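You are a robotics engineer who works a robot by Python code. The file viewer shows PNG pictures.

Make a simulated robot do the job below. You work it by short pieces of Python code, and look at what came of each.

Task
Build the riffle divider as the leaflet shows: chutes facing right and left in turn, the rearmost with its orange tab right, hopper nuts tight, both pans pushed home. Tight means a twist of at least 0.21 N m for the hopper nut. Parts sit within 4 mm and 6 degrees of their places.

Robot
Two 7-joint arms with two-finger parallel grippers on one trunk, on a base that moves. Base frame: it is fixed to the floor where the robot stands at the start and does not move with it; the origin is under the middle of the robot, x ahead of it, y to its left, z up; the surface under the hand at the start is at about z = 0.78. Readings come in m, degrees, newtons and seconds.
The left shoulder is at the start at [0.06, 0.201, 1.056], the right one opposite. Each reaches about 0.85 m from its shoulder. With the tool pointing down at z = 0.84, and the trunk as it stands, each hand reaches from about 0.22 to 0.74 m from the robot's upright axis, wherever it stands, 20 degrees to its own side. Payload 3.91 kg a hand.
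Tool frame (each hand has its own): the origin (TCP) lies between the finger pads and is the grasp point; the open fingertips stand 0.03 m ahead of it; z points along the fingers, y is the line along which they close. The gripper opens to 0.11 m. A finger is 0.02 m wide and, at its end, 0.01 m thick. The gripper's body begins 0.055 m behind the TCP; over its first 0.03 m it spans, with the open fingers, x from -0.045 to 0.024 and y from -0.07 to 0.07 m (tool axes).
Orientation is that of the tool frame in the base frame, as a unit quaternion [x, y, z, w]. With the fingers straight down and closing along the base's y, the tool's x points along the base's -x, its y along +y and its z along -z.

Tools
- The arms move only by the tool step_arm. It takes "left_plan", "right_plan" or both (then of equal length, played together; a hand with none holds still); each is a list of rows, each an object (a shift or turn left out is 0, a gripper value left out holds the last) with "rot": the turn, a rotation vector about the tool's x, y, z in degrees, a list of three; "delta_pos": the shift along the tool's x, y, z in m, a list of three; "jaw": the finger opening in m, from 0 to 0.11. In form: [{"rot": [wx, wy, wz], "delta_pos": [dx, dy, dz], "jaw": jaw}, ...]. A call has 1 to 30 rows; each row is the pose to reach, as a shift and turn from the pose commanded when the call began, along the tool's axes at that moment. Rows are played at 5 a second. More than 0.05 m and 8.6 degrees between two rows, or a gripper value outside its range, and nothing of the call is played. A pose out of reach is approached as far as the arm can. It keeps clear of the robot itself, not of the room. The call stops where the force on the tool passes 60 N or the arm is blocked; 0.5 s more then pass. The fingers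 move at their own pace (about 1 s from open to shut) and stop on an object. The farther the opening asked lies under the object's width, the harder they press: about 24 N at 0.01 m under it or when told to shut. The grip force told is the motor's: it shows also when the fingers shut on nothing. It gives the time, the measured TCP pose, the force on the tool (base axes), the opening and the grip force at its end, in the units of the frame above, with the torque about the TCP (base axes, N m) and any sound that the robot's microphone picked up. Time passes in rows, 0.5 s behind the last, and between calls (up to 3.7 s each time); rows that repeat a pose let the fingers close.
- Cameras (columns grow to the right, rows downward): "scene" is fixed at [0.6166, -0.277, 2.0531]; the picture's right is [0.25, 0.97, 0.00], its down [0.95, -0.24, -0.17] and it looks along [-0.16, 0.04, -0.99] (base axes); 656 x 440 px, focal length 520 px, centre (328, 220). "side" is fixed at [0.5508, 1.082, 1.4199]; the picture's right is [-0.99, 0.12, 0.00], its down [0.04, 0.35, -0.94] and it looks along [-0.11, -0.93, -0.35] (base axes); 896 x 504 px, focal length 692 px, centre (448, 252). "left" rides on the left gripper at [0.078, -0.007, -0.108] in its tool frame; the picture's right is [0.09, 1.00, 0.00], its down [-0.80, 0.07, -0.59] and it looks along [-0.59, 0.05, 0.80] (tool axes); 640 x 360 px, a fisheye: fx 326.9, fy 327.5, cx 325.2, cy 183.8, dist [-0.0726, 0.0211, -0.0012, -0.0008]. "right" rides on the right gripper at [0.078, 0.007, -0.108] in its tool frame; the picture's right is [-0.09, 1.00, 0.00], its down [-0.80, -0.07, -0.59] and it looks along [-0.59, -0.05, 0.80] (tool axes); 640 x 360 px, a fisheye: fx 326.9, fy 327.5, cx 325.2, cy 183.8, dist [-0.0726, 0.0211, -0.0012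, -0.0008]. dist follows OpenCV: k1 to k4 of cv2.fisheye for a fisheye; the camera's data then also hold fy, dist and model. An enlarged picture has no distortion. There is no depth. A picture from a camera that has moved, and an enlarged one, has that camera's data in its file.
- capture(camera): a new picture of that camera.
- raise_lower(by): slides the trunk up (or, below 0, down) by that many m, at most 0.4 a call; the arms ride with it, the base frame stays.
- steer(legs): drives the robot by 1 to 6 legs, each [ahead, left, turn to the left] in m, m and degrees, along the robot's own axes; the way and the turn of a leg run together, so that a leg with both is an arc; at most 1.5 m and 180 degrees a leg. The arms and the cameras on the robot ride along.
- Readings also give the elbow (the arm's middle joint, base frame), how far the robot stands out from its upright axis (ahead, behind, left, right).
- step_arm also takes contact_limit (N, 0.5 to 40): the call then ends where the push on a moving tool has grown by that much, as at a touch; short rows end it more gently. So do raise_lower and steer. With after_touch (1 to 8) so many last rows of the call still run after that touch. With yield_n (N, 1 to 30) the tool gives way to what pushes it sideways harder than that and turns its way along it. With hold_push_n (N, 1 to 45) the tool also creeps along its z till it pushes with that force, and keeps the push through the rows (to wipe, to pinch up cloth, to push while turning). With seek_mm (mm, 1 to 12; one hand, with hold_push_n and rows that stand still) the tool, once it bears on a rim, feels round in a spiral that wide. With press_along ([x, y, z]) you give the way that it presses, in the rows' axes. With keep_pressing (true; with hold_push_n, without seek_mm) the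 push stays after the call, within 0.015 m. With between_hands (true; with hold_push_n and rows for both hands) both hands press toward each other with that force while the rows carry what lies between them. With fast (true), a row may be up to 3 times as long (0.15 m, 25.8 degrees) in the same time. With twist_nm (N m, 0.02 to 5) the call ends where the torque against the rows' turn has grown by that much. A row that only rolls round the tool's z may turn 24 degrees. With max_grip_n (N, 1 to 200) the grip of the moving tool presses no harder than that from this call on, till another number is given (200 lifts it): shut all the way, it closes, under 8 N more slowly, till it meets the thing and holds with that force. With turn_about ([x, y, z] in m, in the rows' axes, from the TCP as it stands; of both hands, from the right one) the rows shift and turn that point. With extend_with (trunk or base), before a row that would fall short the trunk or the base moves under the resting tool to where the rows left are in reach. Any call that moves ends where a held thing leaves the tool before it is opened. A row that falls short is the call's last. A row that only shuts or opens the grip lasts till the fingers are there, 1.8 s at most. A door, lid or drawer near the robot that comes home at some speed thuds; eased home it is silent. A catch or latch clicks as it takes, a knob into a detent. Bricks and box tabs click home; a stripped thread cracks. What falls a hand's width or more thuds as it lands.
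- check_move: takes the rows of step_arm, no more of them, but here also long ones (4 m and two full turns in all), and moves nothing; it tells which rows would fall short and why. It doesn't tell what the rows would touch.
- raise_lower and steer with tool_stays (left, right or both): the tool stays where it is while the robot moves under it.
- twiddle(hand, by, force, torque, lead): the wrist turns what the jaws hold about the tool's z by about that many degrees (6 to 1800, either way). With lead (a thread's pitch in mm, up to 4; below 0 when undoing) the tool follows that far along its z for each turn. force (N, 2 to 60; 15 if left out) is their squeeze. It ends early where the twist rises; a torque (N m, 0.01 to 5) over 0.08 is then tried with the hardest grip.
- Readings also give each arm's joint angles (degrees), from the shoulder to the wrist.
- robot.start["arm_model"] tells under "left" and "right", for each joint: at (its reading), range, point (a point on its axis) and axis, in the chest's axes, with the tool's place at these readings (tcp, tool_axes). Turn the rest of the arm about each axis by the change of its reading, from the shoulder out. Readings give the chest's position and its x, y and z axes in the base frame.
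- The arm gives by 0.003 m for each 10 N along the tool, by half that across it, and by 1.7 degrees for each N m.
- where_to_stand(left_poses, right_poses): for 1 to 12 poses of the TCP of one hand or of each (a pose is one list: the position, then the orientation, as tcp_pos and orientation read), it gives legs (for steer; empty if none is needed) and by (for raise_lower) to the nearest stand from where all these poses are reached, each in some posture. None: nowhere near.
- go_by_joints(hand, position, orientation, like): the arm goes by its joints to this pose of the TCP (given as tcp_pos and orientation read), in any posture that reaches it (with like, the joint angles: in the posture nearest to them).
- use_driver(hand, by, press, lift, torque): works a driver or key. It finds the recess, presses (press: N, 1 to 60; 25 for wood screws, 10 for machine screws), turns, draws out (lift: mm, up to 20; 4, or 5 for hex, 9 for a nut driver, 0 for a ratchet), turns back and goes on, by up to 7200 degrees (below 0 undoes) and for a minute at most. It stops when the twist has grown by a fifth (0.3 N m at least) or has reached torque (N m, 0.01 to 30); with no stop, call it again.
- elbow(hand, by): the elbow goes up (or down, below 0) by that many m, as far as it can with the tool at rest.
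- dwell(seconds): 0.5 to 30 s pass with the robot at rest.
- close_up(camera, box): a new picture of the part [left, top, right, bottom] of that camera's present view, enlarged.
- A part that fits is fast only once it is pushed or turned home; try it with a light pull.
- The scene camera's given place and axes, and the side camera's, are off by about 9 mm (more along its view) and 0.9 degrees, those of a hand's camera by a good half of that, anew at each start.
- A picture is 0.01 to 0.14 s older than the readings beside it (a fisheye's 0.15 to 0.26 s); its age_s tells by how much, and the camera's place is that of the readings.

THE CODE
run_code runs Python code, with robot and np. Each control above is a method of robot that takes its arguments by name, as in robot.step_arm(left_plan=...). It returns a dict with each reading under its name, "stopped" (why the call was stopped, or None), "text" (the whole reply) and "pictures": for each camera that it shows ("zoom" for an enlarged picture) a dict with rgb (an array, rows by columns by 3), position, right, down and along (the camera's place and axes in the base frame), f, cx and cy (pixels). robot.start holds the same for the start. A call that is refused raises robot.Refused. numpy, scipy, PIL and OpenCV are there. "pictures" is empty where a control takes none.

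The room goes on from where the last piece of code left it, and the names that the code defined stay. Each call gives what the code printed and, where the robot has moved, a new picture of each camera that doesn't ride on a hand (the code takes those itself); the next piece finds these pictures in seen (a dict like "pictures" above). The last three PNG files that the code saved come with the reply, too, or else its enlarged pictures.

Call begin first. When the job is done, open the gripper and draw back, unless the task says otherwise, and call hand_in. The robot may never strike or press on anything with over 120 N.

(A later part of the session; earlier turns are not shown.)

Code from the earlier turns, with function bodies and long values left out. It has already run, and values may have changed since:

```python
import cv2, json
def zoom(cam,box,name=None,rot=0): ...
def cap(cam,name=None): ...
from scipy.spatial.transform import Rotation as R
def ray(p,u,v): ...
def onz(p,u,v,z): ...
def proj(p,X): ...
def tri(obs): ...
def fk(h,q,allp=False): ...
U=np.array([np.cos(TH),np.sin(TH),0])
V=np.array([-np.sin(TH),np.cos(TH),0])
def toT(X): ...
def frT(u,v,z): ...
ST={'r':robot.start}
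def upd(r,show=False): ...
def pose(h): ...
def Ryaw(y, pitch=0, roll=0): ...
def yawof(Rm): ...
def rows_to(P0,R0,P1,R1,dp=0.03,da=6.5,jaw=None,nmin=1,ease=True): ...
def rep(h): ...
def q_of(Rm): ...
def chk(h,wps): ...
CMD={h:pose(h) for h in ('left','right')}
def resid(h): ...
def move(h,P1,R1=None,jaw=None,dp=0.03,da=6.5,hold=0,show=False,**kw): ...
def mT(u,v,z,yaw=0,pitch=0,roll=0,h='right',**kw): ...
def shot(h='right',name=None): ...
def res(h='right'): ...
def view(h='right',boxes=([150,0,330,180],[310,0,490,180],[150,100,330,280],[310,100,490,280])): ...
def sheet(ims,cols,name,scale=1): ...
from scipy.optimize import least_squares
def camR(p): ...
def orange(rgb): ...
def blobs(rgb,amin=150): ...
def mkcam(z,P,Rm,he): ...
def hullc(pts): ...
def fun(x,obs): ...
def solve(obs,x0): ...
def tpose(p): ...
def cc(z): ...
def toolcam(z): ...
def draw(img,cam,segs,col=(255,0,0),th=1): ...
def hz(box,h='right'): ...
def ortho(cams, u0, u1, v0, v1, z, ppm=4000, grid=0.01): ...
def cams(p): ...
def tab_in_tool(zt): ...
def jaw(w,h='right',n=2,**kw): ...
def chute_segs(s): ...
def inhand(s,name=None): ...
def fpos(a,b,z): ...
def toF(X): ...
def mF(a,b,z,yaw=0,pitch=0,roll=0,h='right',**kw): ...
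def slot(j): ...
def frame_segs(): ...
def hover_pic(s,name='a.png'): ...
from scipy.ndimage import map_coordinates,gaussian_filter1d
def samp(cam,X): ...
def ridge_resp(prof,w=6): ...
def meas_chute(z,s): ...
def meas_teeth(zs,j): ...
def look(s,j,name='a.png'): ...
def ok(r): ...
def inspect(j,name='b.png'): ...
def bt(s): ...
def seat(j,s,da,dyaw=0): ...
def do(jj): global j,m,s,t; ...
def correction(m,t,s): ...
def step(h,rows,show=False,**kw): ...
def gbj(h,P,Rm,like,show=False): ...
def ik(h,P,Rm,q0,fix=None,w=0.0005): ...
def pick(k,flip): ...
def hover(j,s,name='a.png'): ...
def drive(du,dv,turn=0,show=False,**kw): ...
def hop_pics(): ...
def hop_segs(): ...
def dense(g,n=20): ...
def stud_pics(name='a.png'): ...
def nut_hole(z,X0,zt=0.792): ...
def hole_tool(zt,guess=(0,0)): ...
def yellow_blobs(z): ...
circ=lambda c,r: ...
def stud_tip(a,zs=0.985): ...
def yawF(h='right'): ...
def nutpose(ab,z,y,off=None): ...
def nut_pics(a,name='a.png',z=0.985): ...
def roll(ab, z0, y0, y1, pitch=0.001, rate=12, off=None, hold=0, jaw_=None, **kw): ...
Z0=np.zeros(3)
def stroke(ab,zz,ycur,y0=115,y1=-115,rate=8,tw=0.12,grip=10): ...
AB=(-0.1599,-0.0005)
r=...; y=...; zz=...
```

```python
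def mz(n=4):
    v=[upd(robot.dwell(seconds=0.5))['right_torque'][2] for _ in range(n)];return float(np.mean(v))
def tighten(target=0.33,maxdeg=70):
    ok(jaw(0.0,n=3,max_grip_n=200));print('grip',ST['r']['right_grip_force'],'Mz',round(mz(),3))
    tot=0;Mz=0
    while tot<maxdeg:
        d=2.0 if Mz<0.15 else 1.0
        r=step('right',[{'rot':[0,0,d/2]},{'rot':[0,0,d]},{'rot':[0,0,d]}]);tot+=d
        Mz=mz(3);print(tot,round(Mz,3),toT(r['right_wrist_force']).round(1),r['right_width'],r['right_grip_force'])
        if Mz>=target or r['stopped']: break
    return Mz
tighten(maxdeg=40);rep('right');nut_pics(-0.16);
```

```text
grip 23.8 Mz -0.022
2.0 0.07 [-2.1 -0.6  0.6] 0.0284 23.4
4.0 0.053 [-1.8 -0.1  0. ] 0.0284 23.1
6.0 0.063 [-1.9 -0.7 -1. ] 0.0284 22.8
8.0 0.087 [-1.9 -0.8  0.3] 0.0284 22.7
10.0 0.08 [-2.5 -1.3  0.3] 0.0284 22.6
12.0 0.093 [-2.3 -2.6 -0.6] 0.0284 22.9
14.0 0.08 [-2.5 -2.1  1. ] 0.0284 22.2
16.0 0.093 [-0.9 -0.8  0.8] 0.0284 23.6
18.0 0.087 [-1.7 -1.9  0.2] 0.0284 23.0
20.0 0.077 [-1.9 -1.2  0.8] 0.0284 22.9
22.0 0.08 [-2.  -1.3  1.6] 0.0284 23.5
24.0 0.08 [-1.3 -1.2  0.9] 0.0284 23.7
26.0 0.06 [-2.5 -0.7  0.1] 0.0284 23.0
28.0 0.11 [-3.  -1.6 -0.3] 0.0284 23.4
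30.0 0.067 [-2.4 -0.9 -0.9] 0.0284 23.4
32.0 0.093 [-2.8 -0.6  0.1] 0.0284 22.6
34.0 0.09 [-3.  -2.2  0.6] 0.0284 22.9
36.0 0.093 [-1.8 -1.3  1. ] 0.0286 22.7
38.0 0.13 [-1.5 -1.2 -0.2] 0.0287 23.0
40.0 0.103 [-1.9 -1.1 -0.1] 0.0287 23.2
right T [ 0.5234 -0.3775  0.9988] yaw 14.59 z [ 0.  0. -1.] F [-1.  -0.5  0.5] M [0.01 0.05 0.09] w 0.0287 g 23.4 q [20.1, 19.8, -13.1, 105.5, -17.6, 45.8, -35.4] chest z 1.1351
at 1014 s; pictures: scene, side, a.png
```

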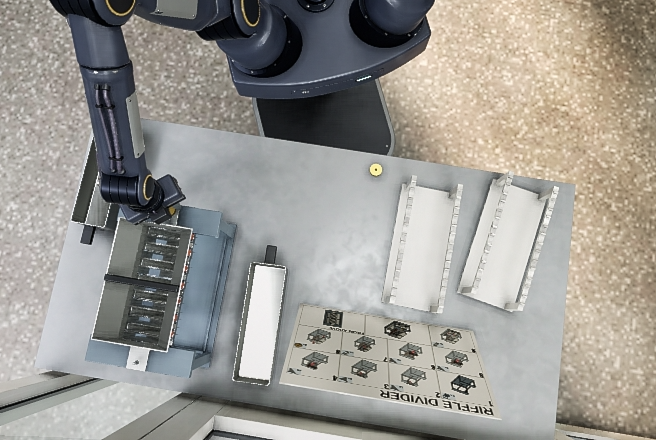

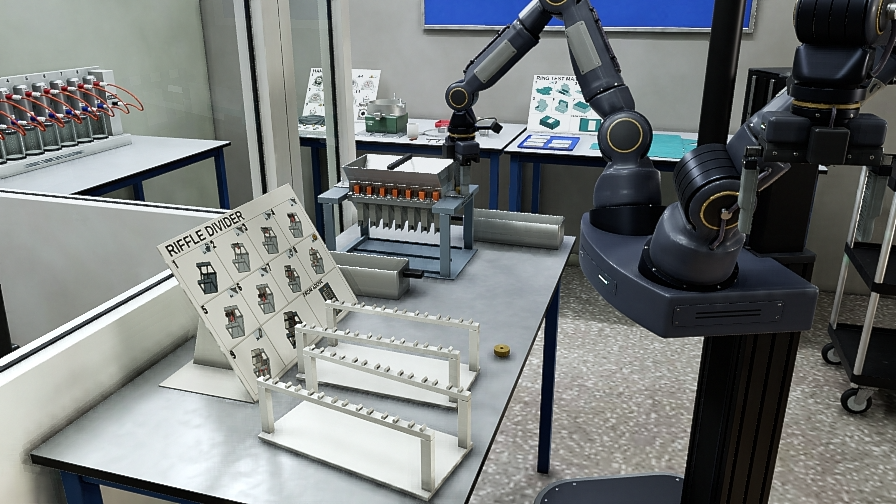

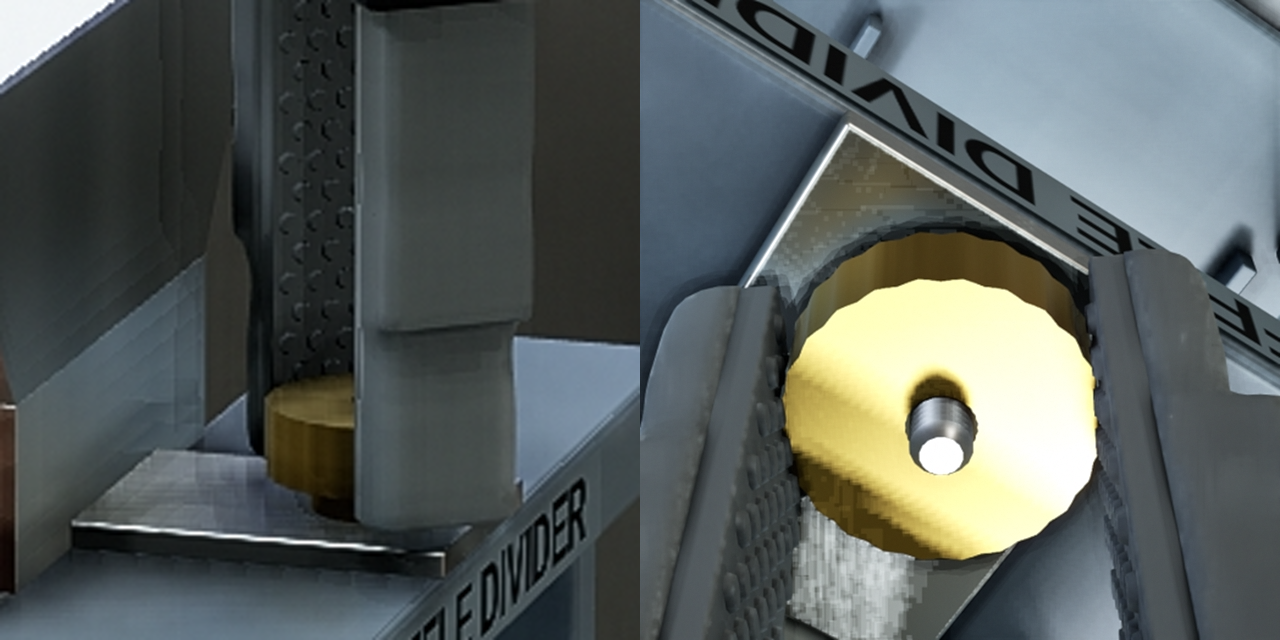

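```python
def tighten(target=0.33,maxdeg=70,d0=6.0):
    tot=0;Mz=0
    while tot<maxdeg:
        d=d0 if Mz<0.24 else d0/2
        r=step('right',[{'rot':[0,0,d*k/3],'delta_pos':[0,0,d*k/3/360*0.001]} for k in (1,2,3,3)]);tot+=d
        Mz=mz(3);print(tot,round(Mz,3),toT(r['right_wrist_force']).round(1),r['right_width'],r['right_grip_force'])
        if Mz>=target or r['stopped']: break
    return Mz
i0=nut_pics(-0.16,None)
tighten(maxdeg=120);rep('right');sheet(i0+nut_pics(-0.16,None),2,'a.png');
```

```text
6.0 0.113 [-1.7 -1.7  0. ] 0.0287 23.3
12.0 0.073 [-1.9 -1.1 -0.2] 0.0287 22.8
18.0 0.14 [-2.7 -0.9 -0.5] 0.0287 22.9
24.0 0.117 [-2.1 -2.2 -0.2] 0.0287 23.0
30.0 0.153 [-2.9 -0.1  0. ] 0.0287 22.4
36.0 0.103 [ 1.  -0.3 -1.4] 0.0288 24.0
42.0 0.11 [ 0.4  2.2 -0.1] 0.0289 23.7
48.0 0.083 [ 0.6  2.1 -0.1] 0.0289 23.5
54.0 -0.053 [-1.   3.5 -0.4] 0.0284 23.8
60.0 0.153 [-2.3  1.4 -0.9] 0.0284 23.3
66.0 0.163 [0.5 2.8 0. ] 0.0286 22.9
72.0 0.11 [-0.4  2.7  0.6] 0.0293 23.9
78.0 0.113 [ 0.8  2.2 -1. ] 0.0293 23.9
84.0 0.087 [1.4 1.  0.6] 0.0293 24.1
90.0 0.047 [2.5 2.4 1. ] 0.0286 23.8
96.0 0.103 [2.3 1.2 0.2] 0.0283 23.2
102.0 0.167 [1.2 1.5 0.7] 0.0284 22.9
108.0 0.13 [2.5 1.4 1.4] 0.0291 23.8
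114.0 0.113 [1.5 0.3 2.1] 0.0292 23.9
120.0 0.07 [0.8 1.  0.4] 0.0292 23.7
right T [ 0.524  -0.3776  0.9997] yaw -105.27 z [ 0.0027  0.0008 -1.    ] F [1.8 2.9 1. ] M [0.01 0.   0.05] w 0.0285 g 23.9 q [-0.2, 23.1, -38.9, 105.7, -2.8, 43.9, 72.1] chest z 1.1368
at 1063 s; pictures: scene, side, a.png
```

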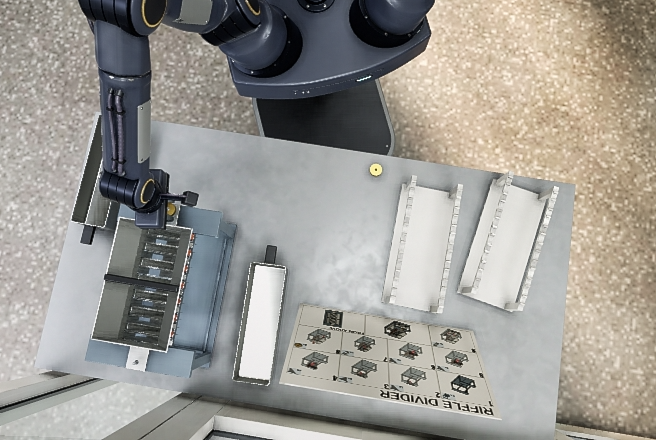

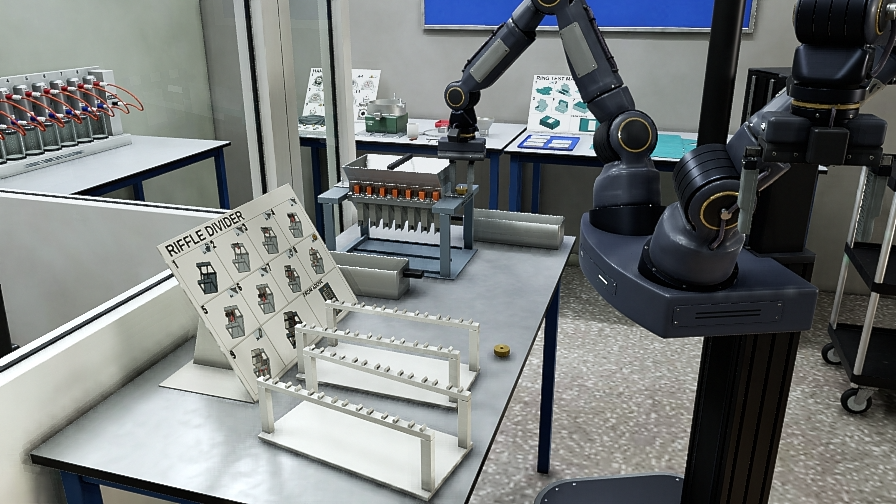

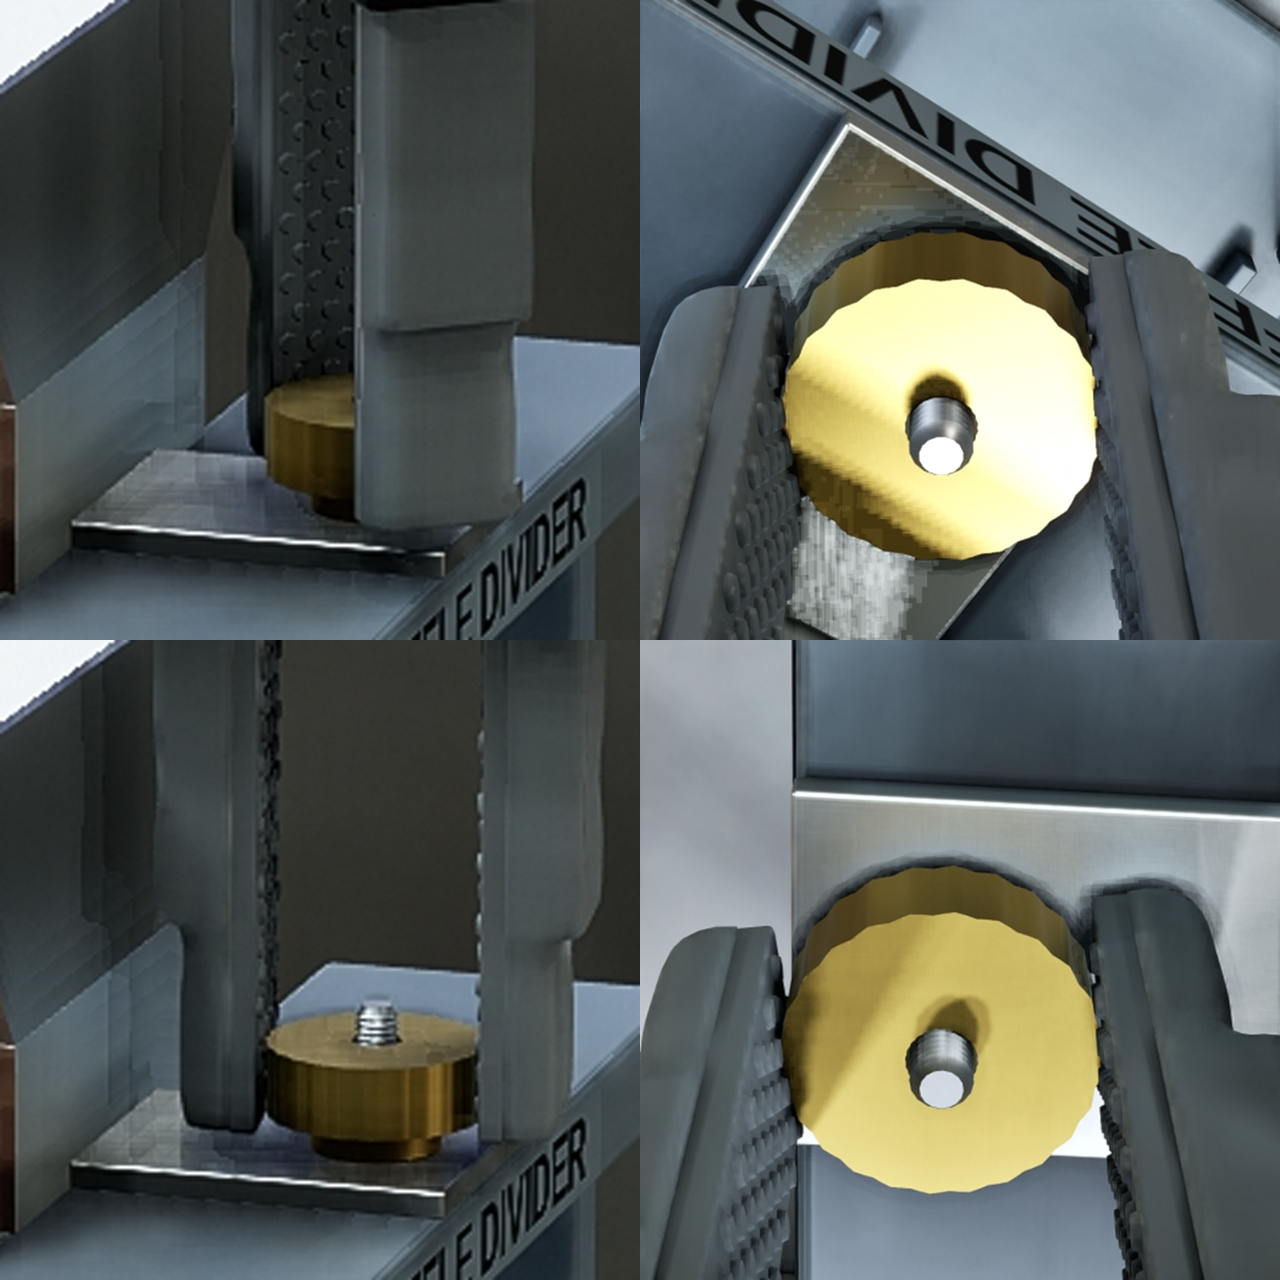

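```python
y=yawF();print(y)
ok(jaw(0.035,n=2))
ok(move('right',*nutpose(AB,0.9978,y,Z0),contact_limit=3))
ok(roll(AB,0.9978,y,0,pitch=0,rate=15,off=Z0,hold=3)[0]);rep('right')
n0=hz([285,95,365,175])
r=upd(robot.twiddle(hand='right',by=120,force=24,torque=0.3,lead=1.0),True);CMD['right']=pose('right');print(yawF())
n1=hz([285,95,365,175]);sheet([n0['rgb'],n1['rgb']],2,'a.png')
```

```text
-81.83773540599216
right T [ 0.524  -0.3788  0.9978] yaw -23.43 z [ 0.0035  0.0028 -1.    ] F [-0.6 -0.3 -0.1] M [0.03 0.   0.  ] w 0.035 g 0.1 q [14.3, 20.4, -20.4, 105.5, -13.7, 44.9, -0.5] chest z 1.1368
STOPPED: the twist at the wrist rose to the torque asked for
time: 1076.9
left_tcp_pos: [0.0774, 0.3929, 1.1996]
left_orientation: [-0.572, 0.82, 0.003, -0.001]
left_wrist_force: [-0.4, 0.0, 0.2]
left_mean force: [0.02, 0.03, 0.01]
left_torque: [0.0, -0.01, -0.01]
left_width: 0.1099
left_grip_force: 0.0
left_joint angles: [-8.3, -32.9, -43.9, 99.5, -39.2, 92.0, 30.9]
left_elbow: [-0.1642, 0.1981, 1.3954]
right_tcp_pos: [0.3337, -0.5534, 1.0]
right_orientation: [0.243, 0.97, -0.001, -0.002]
right_wrist_force: [1.1, 0.5, -0.5]
right_mean force: [-0.36, -0.01, -0.03]
right_torque: [-0.03, 0.0, -0.02]
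right_width: 0.0445
right_grip_force: 0.2
right_joint angles: [13.3, 20.6, -21.5, 105.3, -13.4, 45.3, 4.1]
right_elbow: [0.1335, -0.4625, 1.4224]
trunk travel left (down, up): [-0.581, 0.009]
robot x, y, heading: [-0.0444, -0.1282, 0.2]
stands out: [0.433, 0.287, 0.572, 0.487]
chest position: [-0.0435, -0.1276, 1.1368]
chest axes: [[1.0, 0.0, -0.0006], [0.0, 1.0, -0.0001], [0.0006, 0.0001, 1.0]]
fingers rolled: 1.0
strokes: 2
stopped: the twist at the wrist rose to the torque asked for
-4.377790261133157
at 1077 s; pictures: scene, side, a.png
```

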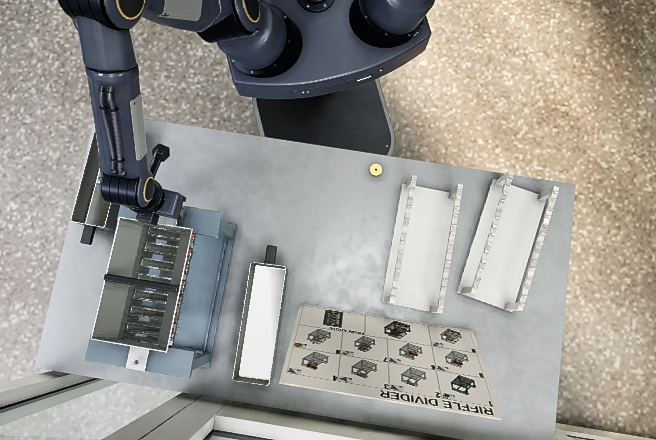

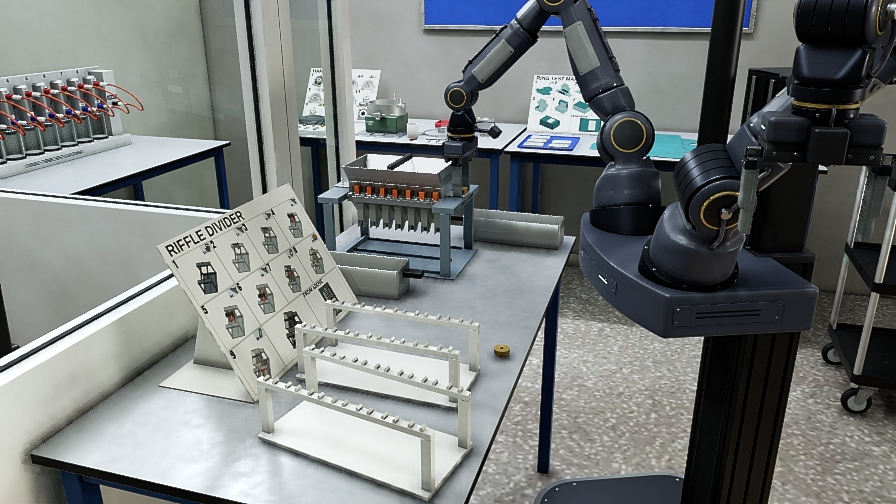

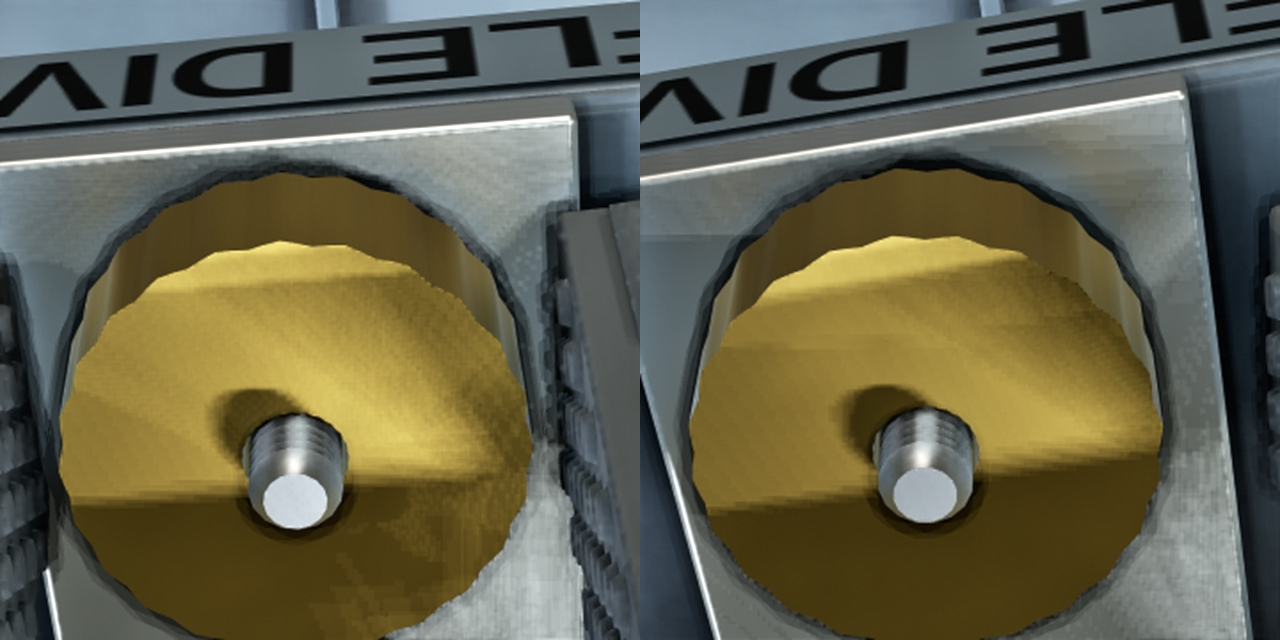

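```python
def nut_angle(z,a,ztop=0.9795):
    c=cc(z);th=np.radians(np.arange(0,360,1.0));rs=np.arange(0.0125,0.0175,0.00005);C=fpos(a,-0.0005,ztop)
    f=z['rgb'].astype(float);g=f[...,0]+f[...,1]-2*f[...,2]
    X=C+rs[None,:,None]*(np.cos(th)[:,None,None]*U+np.sin(th)[:,None,None]*V)
    pr=proj(c,X.reshape(-1,3));val=map_coordinates(g,[pr[:,1],pr[:,0]],order=1,mode='nearest').reshape(len(th),len(rs))
    ins=((pr[:,0]>1)&(pr[:,0]<638)&(pr[:,1]>1)&(pr[:,1]<638)).reshape(len(th),len(rs)).all(1)
    d=-gaussian_filter1d(val,1.5,axis=1,order=1);r=rs[d.argmax(1)]
    away=-(c['position']-C);aw=np.arctan2(away@V,away@U);sel=ins&(np.abs((th-aw+np.pi)%(2*np.pi)-np.pi)<np.radians(55))
    tt=th[sel];A=np.c_[np.ones(len(tt)),np.cos(tt),np.sin(tt),np.cos(2*tt),np.sin(2*tt),np.cos(24*tt),np.sin(24*tt)]
    x=np.linalg.lstsq(A,r[sel],rcond=None)[0]
    return round(float(np.degrees(np.arctan2(x[6],x[5]))/24%15),2),round(float(np.hypot(x[5],x[6])*1e3),3),round(float(np.std(A@x-r[sel])*1e3),3)
NB=[270,90,380,200]
def nang(a): return nut_angle(hz(NB),a)
ok(jaw(0.035,n=2));ok(move('right',*nutpose(AB,0.998,0,Z0),hold=3));print('start',nang(-0.16))
for k in range(4):
    y0=[20,12,5,20][k]
    ok(move('right',*nutpose(AB,0.998,y0,Z0),hold=1));r=ok(jaw(0.0,n=4,max_grip_n=200));w=r['right_width']
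    r,_=roll(AB,0.998,y0,y0-24,rate=2,off=Z0,twist_nm=0.3)
    print('w',w,r['right_width'],'turned',round(y0-yawF(),1),'Mz',r['right_torque'][2],'grip',r['right_grip_force'])
    ok(jaw(0.035,n=2));ok(move('right',*nutpose(AB,0.998,0,Z0),hold=3));print('nut angle',nang(-0.16))
```

```text
start (5.3, 0.408, 0.795)
w 0.0291 0.0286 turned 24.0 Mz 0.27 grip 23.8
nut angle (3.37, 0.177, 0.938)
STOPPED: stopped in row 10 (right hand): the torque grew by the amount asked; the commanded pose is now the measured one
w 0.0289 0.0284 turned 17.8 Mz -0.09 grip 23.8
nut angle (8.84, 0.186, 1.34)
STOPPED: stopped in row 7 (right hand): the torque grew by the amount asked; the commanded pose is now the measured one
w 0.0291 0.0284 turned 10.8 Mz -0.12 grip 23.5
nut angle (10.41, 0.135, 0.025)
w 0.0288 0.0283 turned 24.0 Mz 0.16 grip 23.8
nut angle (12.0, 0.135, 0.031)
at 1108 s; pictures: scene, side, 1090_zoom.png, 1096_zoom.png, 1102_zoom.png
```

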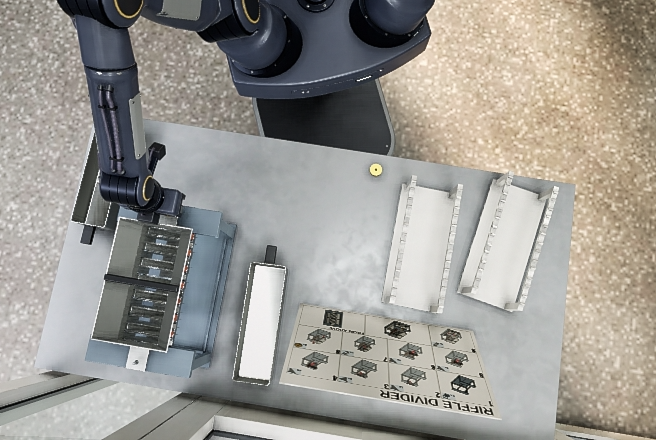

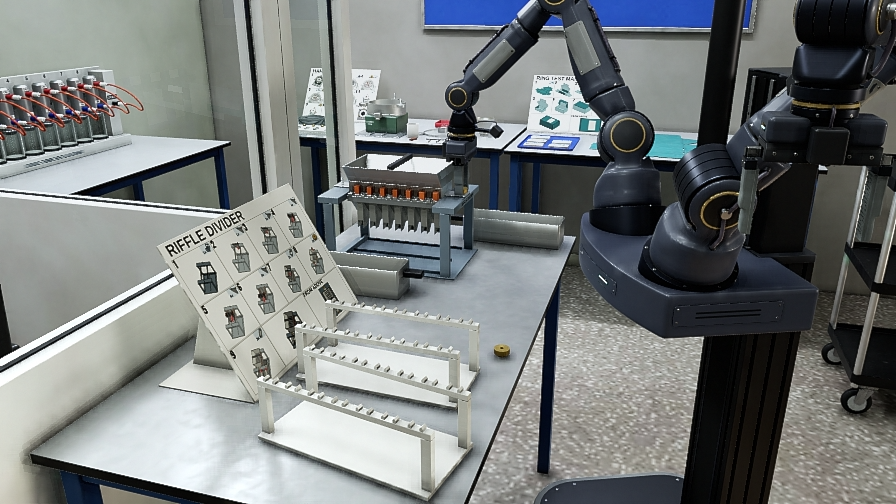

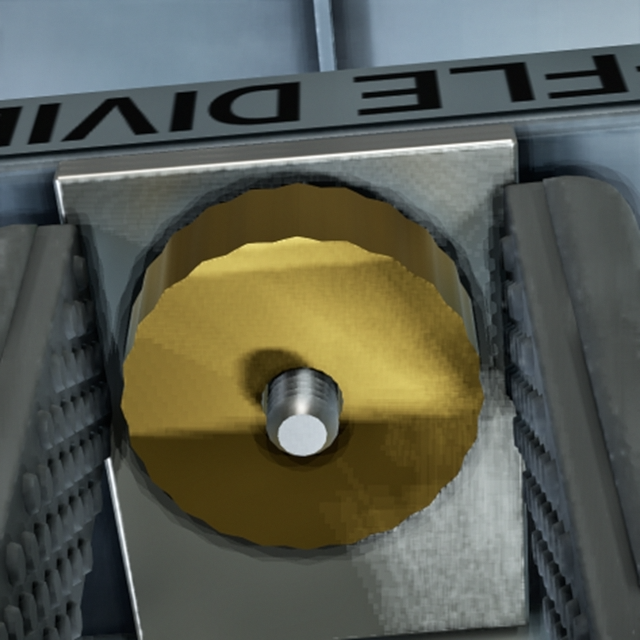

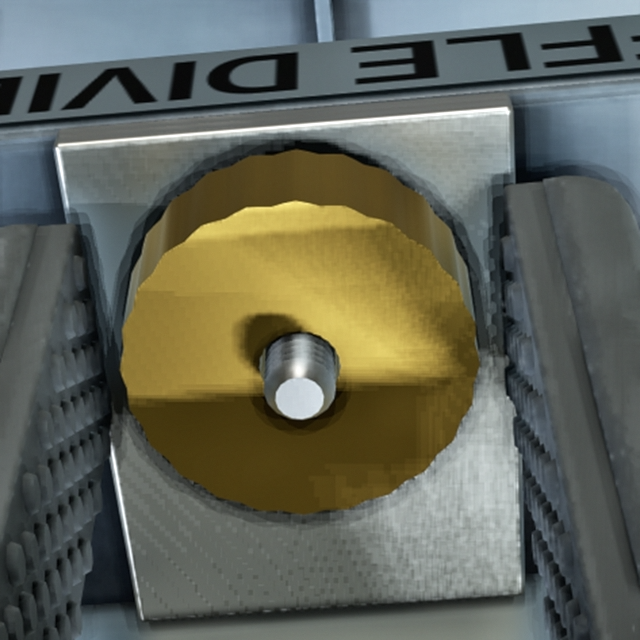

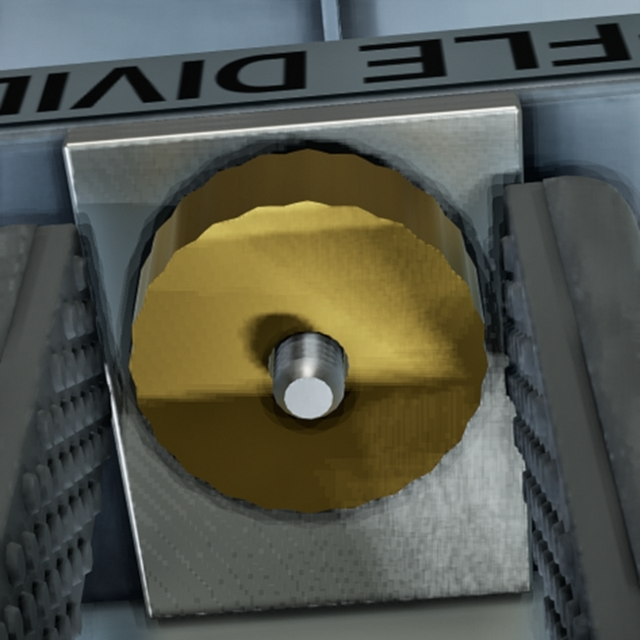

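```python
def resync(h='right',n=8,d=0.002):
    rs=[]
    for i in range(n):
        step(h,[{'delta_pos':[0,0,-d if i%2==0 else d]}]*2);rs.append(np.r_[resid(h)])
    rs=np.array(rs);m=rs.mean(0);P,Rm=CMD[h]
    CMD[h]=(P+frT(*(m[:3]*1e-3)),R.from_rotvec(frT(*m[3:]),degrees=True).as_matrix()@Rm);print('resync',m.round(2),rs.std(0).round(2))
resync()
ok(move('right',*nutpose(AB,0.998,0,Z0),hold=3))
def tip_tool(a):
    z=hz(NB);c=toolcam(z);g=z['rgb'].astype(float);w=g.min(2);zt=CMD['right'][0][2]-0.9855
    pr=proj(c,[0,0,zt])[0];yy,xx=np.mgrid[:640,:640];m=((np.hypot(xx-pr[0],yy-pr[1])<45)&(w>0.93*np.percentile(w[np.hypot(xx-pr[0],yy-pr[1])<45],85))).astype(np.uint8)
    m=cv2.morphologyEx(m,cv2.MORPH_OPEN,np.ones((15,15),np.uint8));M=cv2.moments(m)
    return (onz(c,M['m10']/M['m00'],M['m01']/M['m00'],zt)*1e3).round(2),z
X,z=tip_tool(-0.16);print('tip',X,'angle',nut_angle(z,-0.16))
ok(move('right',*nutpose(AB,0.998,-2,Z0),hold=1));r=ok(jaw(0.0,n=4,max_grip_n=200));print(r['right_width'],mz())
for k in range(12):
    r=step('right',[{'rot':[0,0,0.5]},{'rot':[0,0,1]}]);m0=r['right_torque'][2]
    print(round(yawF(),1),m0,round(mz(3),3),r['right_width'],r['right_grip_force'],toT(r['right_wrist_force']).round(1),nang(-0.16))
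```

```text
resync [ 0.34 -0.09  1.46 -0.18 -0.27  0.1 ] [0.62 0.54 0.64 0.   0.   0.  ]
tip [-1.2   0.05 12.5 ] angle (10.55, 0.031, 0.099)
0.0286 -0.0275
-3.0 0.12 0.06 0.0286 24.4 [-0.8 -0.4  1.3] (10.01, 0.071, 0.093)
-4.0 0.14 0.103 0.0287 23.8 [-1.3 -0.8 -0.2] (9.7, 0.083, 0.085)
-5.0 0.2 0.13 0.0285 24.0 [-2.2 -1.7  1. ] (9.22, 0.094, 0.078)
-6.0 0.19 0.113 0.0285 24.3 [-2.7 -1.1  1.1] (8.84, 0.105, 0.071)
-7.0 0.21 0.117 0.0287 24.0 [ 0.5 -0.4  1.3] (8.64, 0.108, 0.066)
-8.0 0.28 0.127 0.0285 24.0 [ 0.2 -1.1  0.9] (8.03, 0.111, 0.065)
-9.0 0.26 0.187 0.0285 24.1 [ 0.8 -0.4  0.7] (7.62, 0.101, 0.068)
-10.0 0.3 0.157 0.0285 24.1 [ 2.5 -0.1  1.8] (6.95, 0.094, 0.075)
-11.0 0.29 0.123 0.0284 24.0 [ 2.4 -0.8  1.1] (6.6, 0.089, 0.082)
-12.0 0.36 0.147 0.0287 23.8 [ 2.3 -0.8  1.9] (5.79, 0.078, 0.084)
-13.0 0.32 0.143 0.0287 24.1 [ 2.5 -0.2  0.4] (5.3, 0.08, 0.087)
-14.0 0.35 0.2 0.0287 23.3 [-0.2 -1.   1.4] (4.06, 0.085, 0.084)
at 1142 s; pictures: scene, side, 1169_zoom.png, 1174_zoom.png, 1179_zoom.png
```

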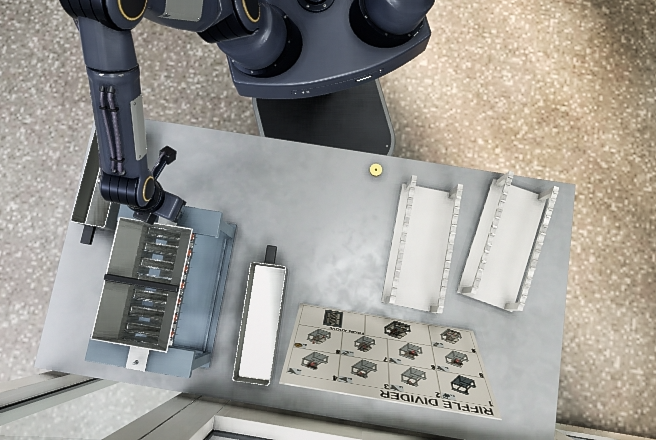

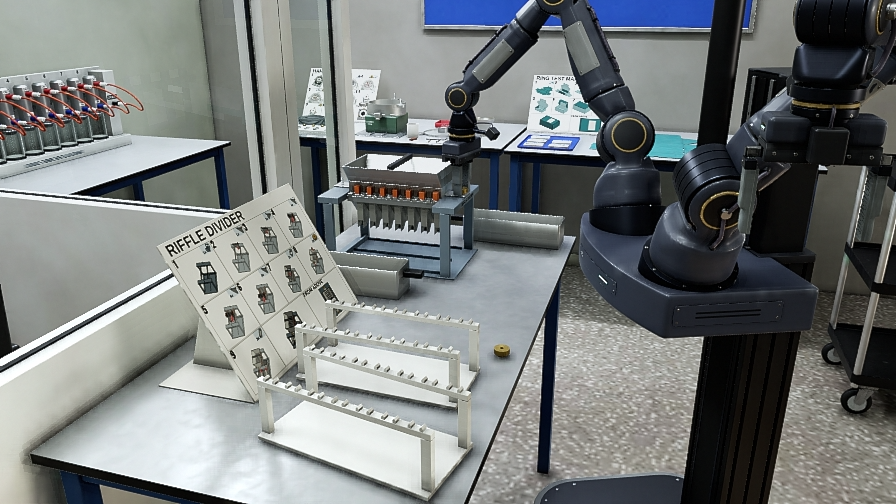

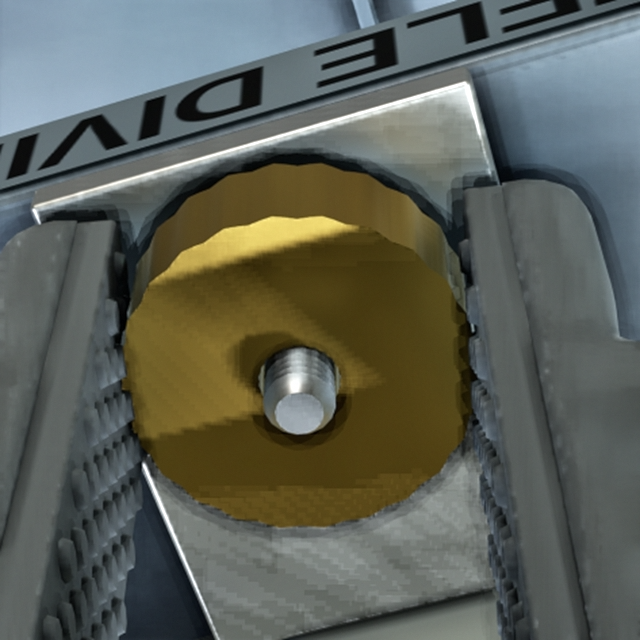

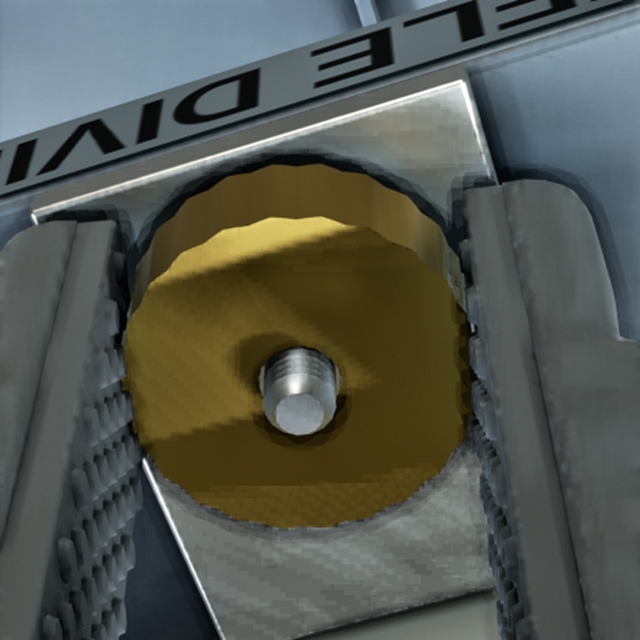

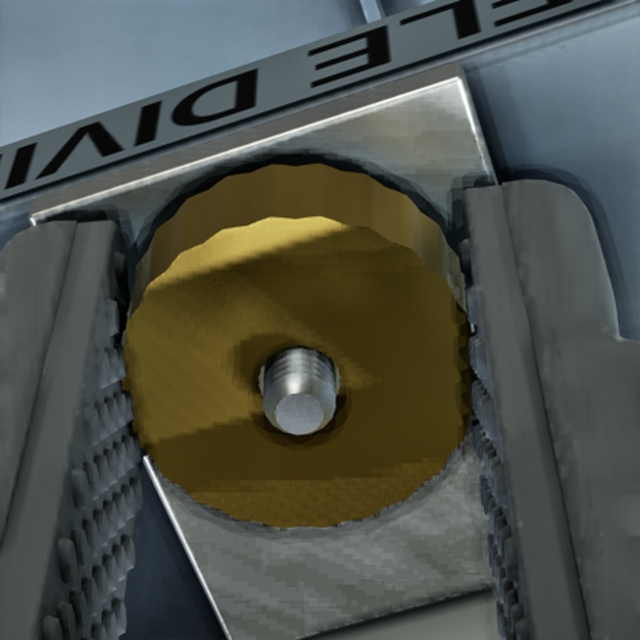

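```python
for i in range(5): print(upd(robot.dwell(seconds=2))['right_torque'][2],nang(-0.16),end=' | ')
ok(jaw(0.035,n=2));ok(move('right',*nutpose(AB,0.998,0,Z0),hold=3))
def unroll(z,a,ztop=0.9795,C=None):
    c=cc(z);th=np.radians(np.arange(0,360,0.25));rs=np.arange(0.0125,0.0175,0.00005)
    C=fpos(a,-0.0005,ztop) if C is None else C
    X=C+rs[:,None,None]*(np.cos(th)[None,:,None]*U+np.sin(th)[None,:,None]*V)
    pr=proj(c,X.reshape(-1,3)).reshape(len(rs),len(th),2).astype(np.float32)
    return cv2.remap(z['rgb'],pr[...,0],pr[...,1],cv2.INTER_CUBIC)
za_=hz(NB);o=unroll(za_,-0.16)
for k in range(24): cv2.line(o,(k*60,0),(k*60,10),(255,0,0),1)
sheet([o,za_['rgb']],1,'a.png');print(nut_angle(za_,-0.16))
```

```text
0.13 (3.93, 0.083, 0.085) | 0.09 (3.92, 0.079, 0.084) | 0.13 (3.75, 0.083, 0.083) | 0.11 (3.67, 0.077, 0.086) | 0.09 (3.68, 0.078, 0.085) | (3.44, 0.082, 0.084)
at 1154 s; pictures: scene, side, a.png
```

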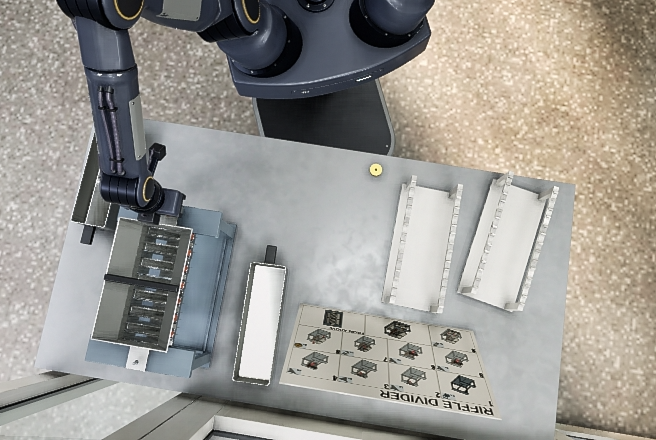

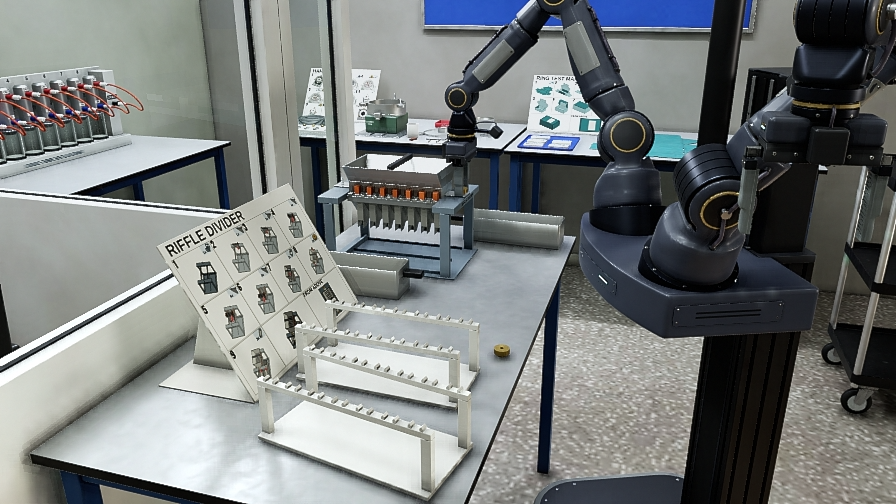

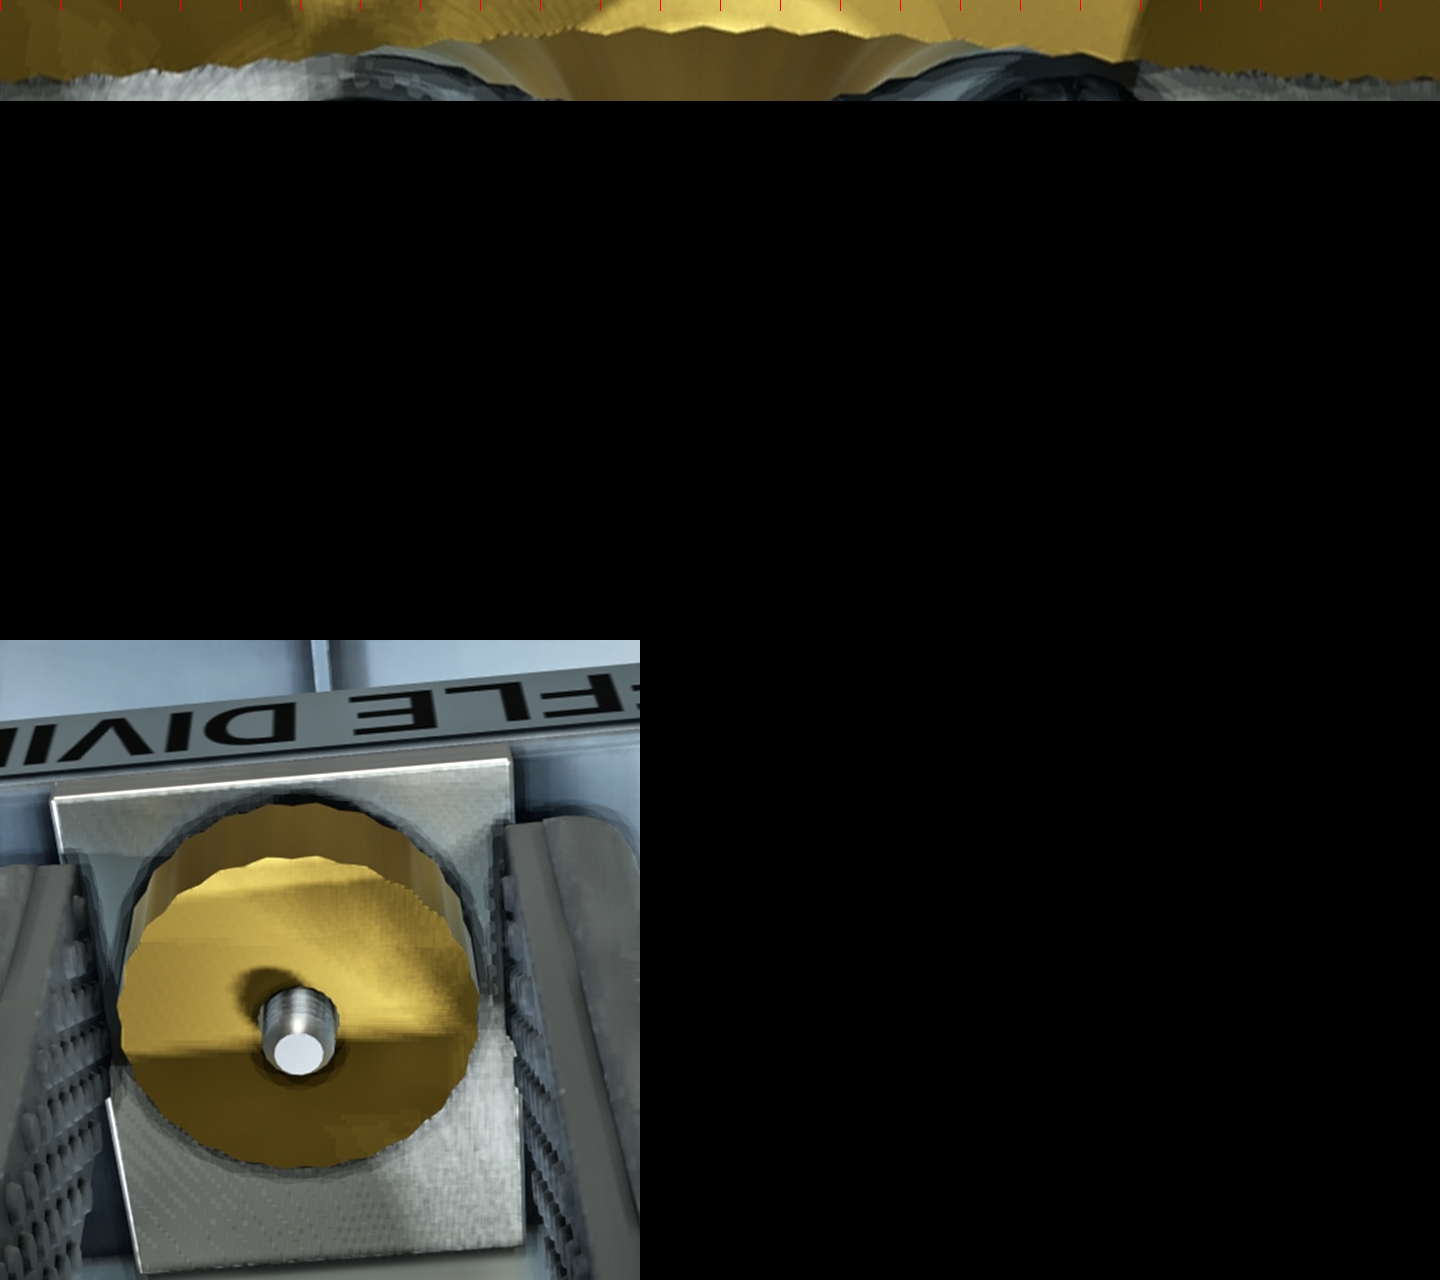

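```python
def nut_angle2(z,a,ztop=0.9795):
    c=cc(z);th=np.radians(np.arange(0,360,1.0));rs=np.arange(0.0125,0.0176,0.00005);C=fpos(a,-0.0005,ztop)
    f=z['rgb'].astype(float);g=(f[...,0]+f[...,1]-2*f[...,2])*0.6+(f[...,0]+f[...,1])*0.2
    for it in range(3):
        X=C+rs[None,:,None]*(np.cos(th)[:,None,None]*U+np.sin(th)[:,None,None]*V)
        pr=proj(c,X.reshape(-1,3));val=map_coordinates(g,[pr[:,1],pr[:,0]],order=1,mode='nearest').reshape(len(th),len(rs))
        d=-gaussian_filter1d(val,1.5,axis=1,order=1)
        if it==2: d=d*(np.abs(rs-x[0])<0.0006)
        r=rs[d.argmax(1)];w=np.clip(d.max(1)/8,0,1)
        A=np.c_[np.ones(len(th)),np.cos(th),np.sin(th),np.cos(24*th),np.sin(24*th)]
        s_=least_squares(lambda x:(A@x-r)*w*1e4,[0.015,0,0,0,0],loss='cauchy',x_scale=1e-4);x=s_.x
        C=C+x[1]*U+x[2]*V
    return round(float(np.degrees(np.arctan2(x[4],x[3]))/24%15),2),round(float(np.hypot(x[3],x[4])*1e3),3),round(x[0]*1e3,2),((toF(C)[:2]-[a,0])*1e3).round(2)
def nang(a): return nut_angle2(hz(NB),a)
print(nang(-0.16))
for dy in (5,-5,0):
    ok(move('right',*nutpose(AB,0.998,dy,Z0),hold=3));print(dy,nang(-0.16))
```

```text
(3.3, 0.143, np.float64(15.19), array([ 1.24, -0.6 ]))
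5 (3.19, 0.146, np.float64(15.22), array([ 0.84, -0.51]))
-5 (3.37, 0.146, np.float64(15.18), array([ 0.37, -0.6 ]))
0 (3.28, 0.144, np.float64(15.14), array([ 1.06, -0.85]))
at 1157 s; pictures: scene, side, 1197_zoom.png, 1199_zoom.png, 1201_zoom.png
```

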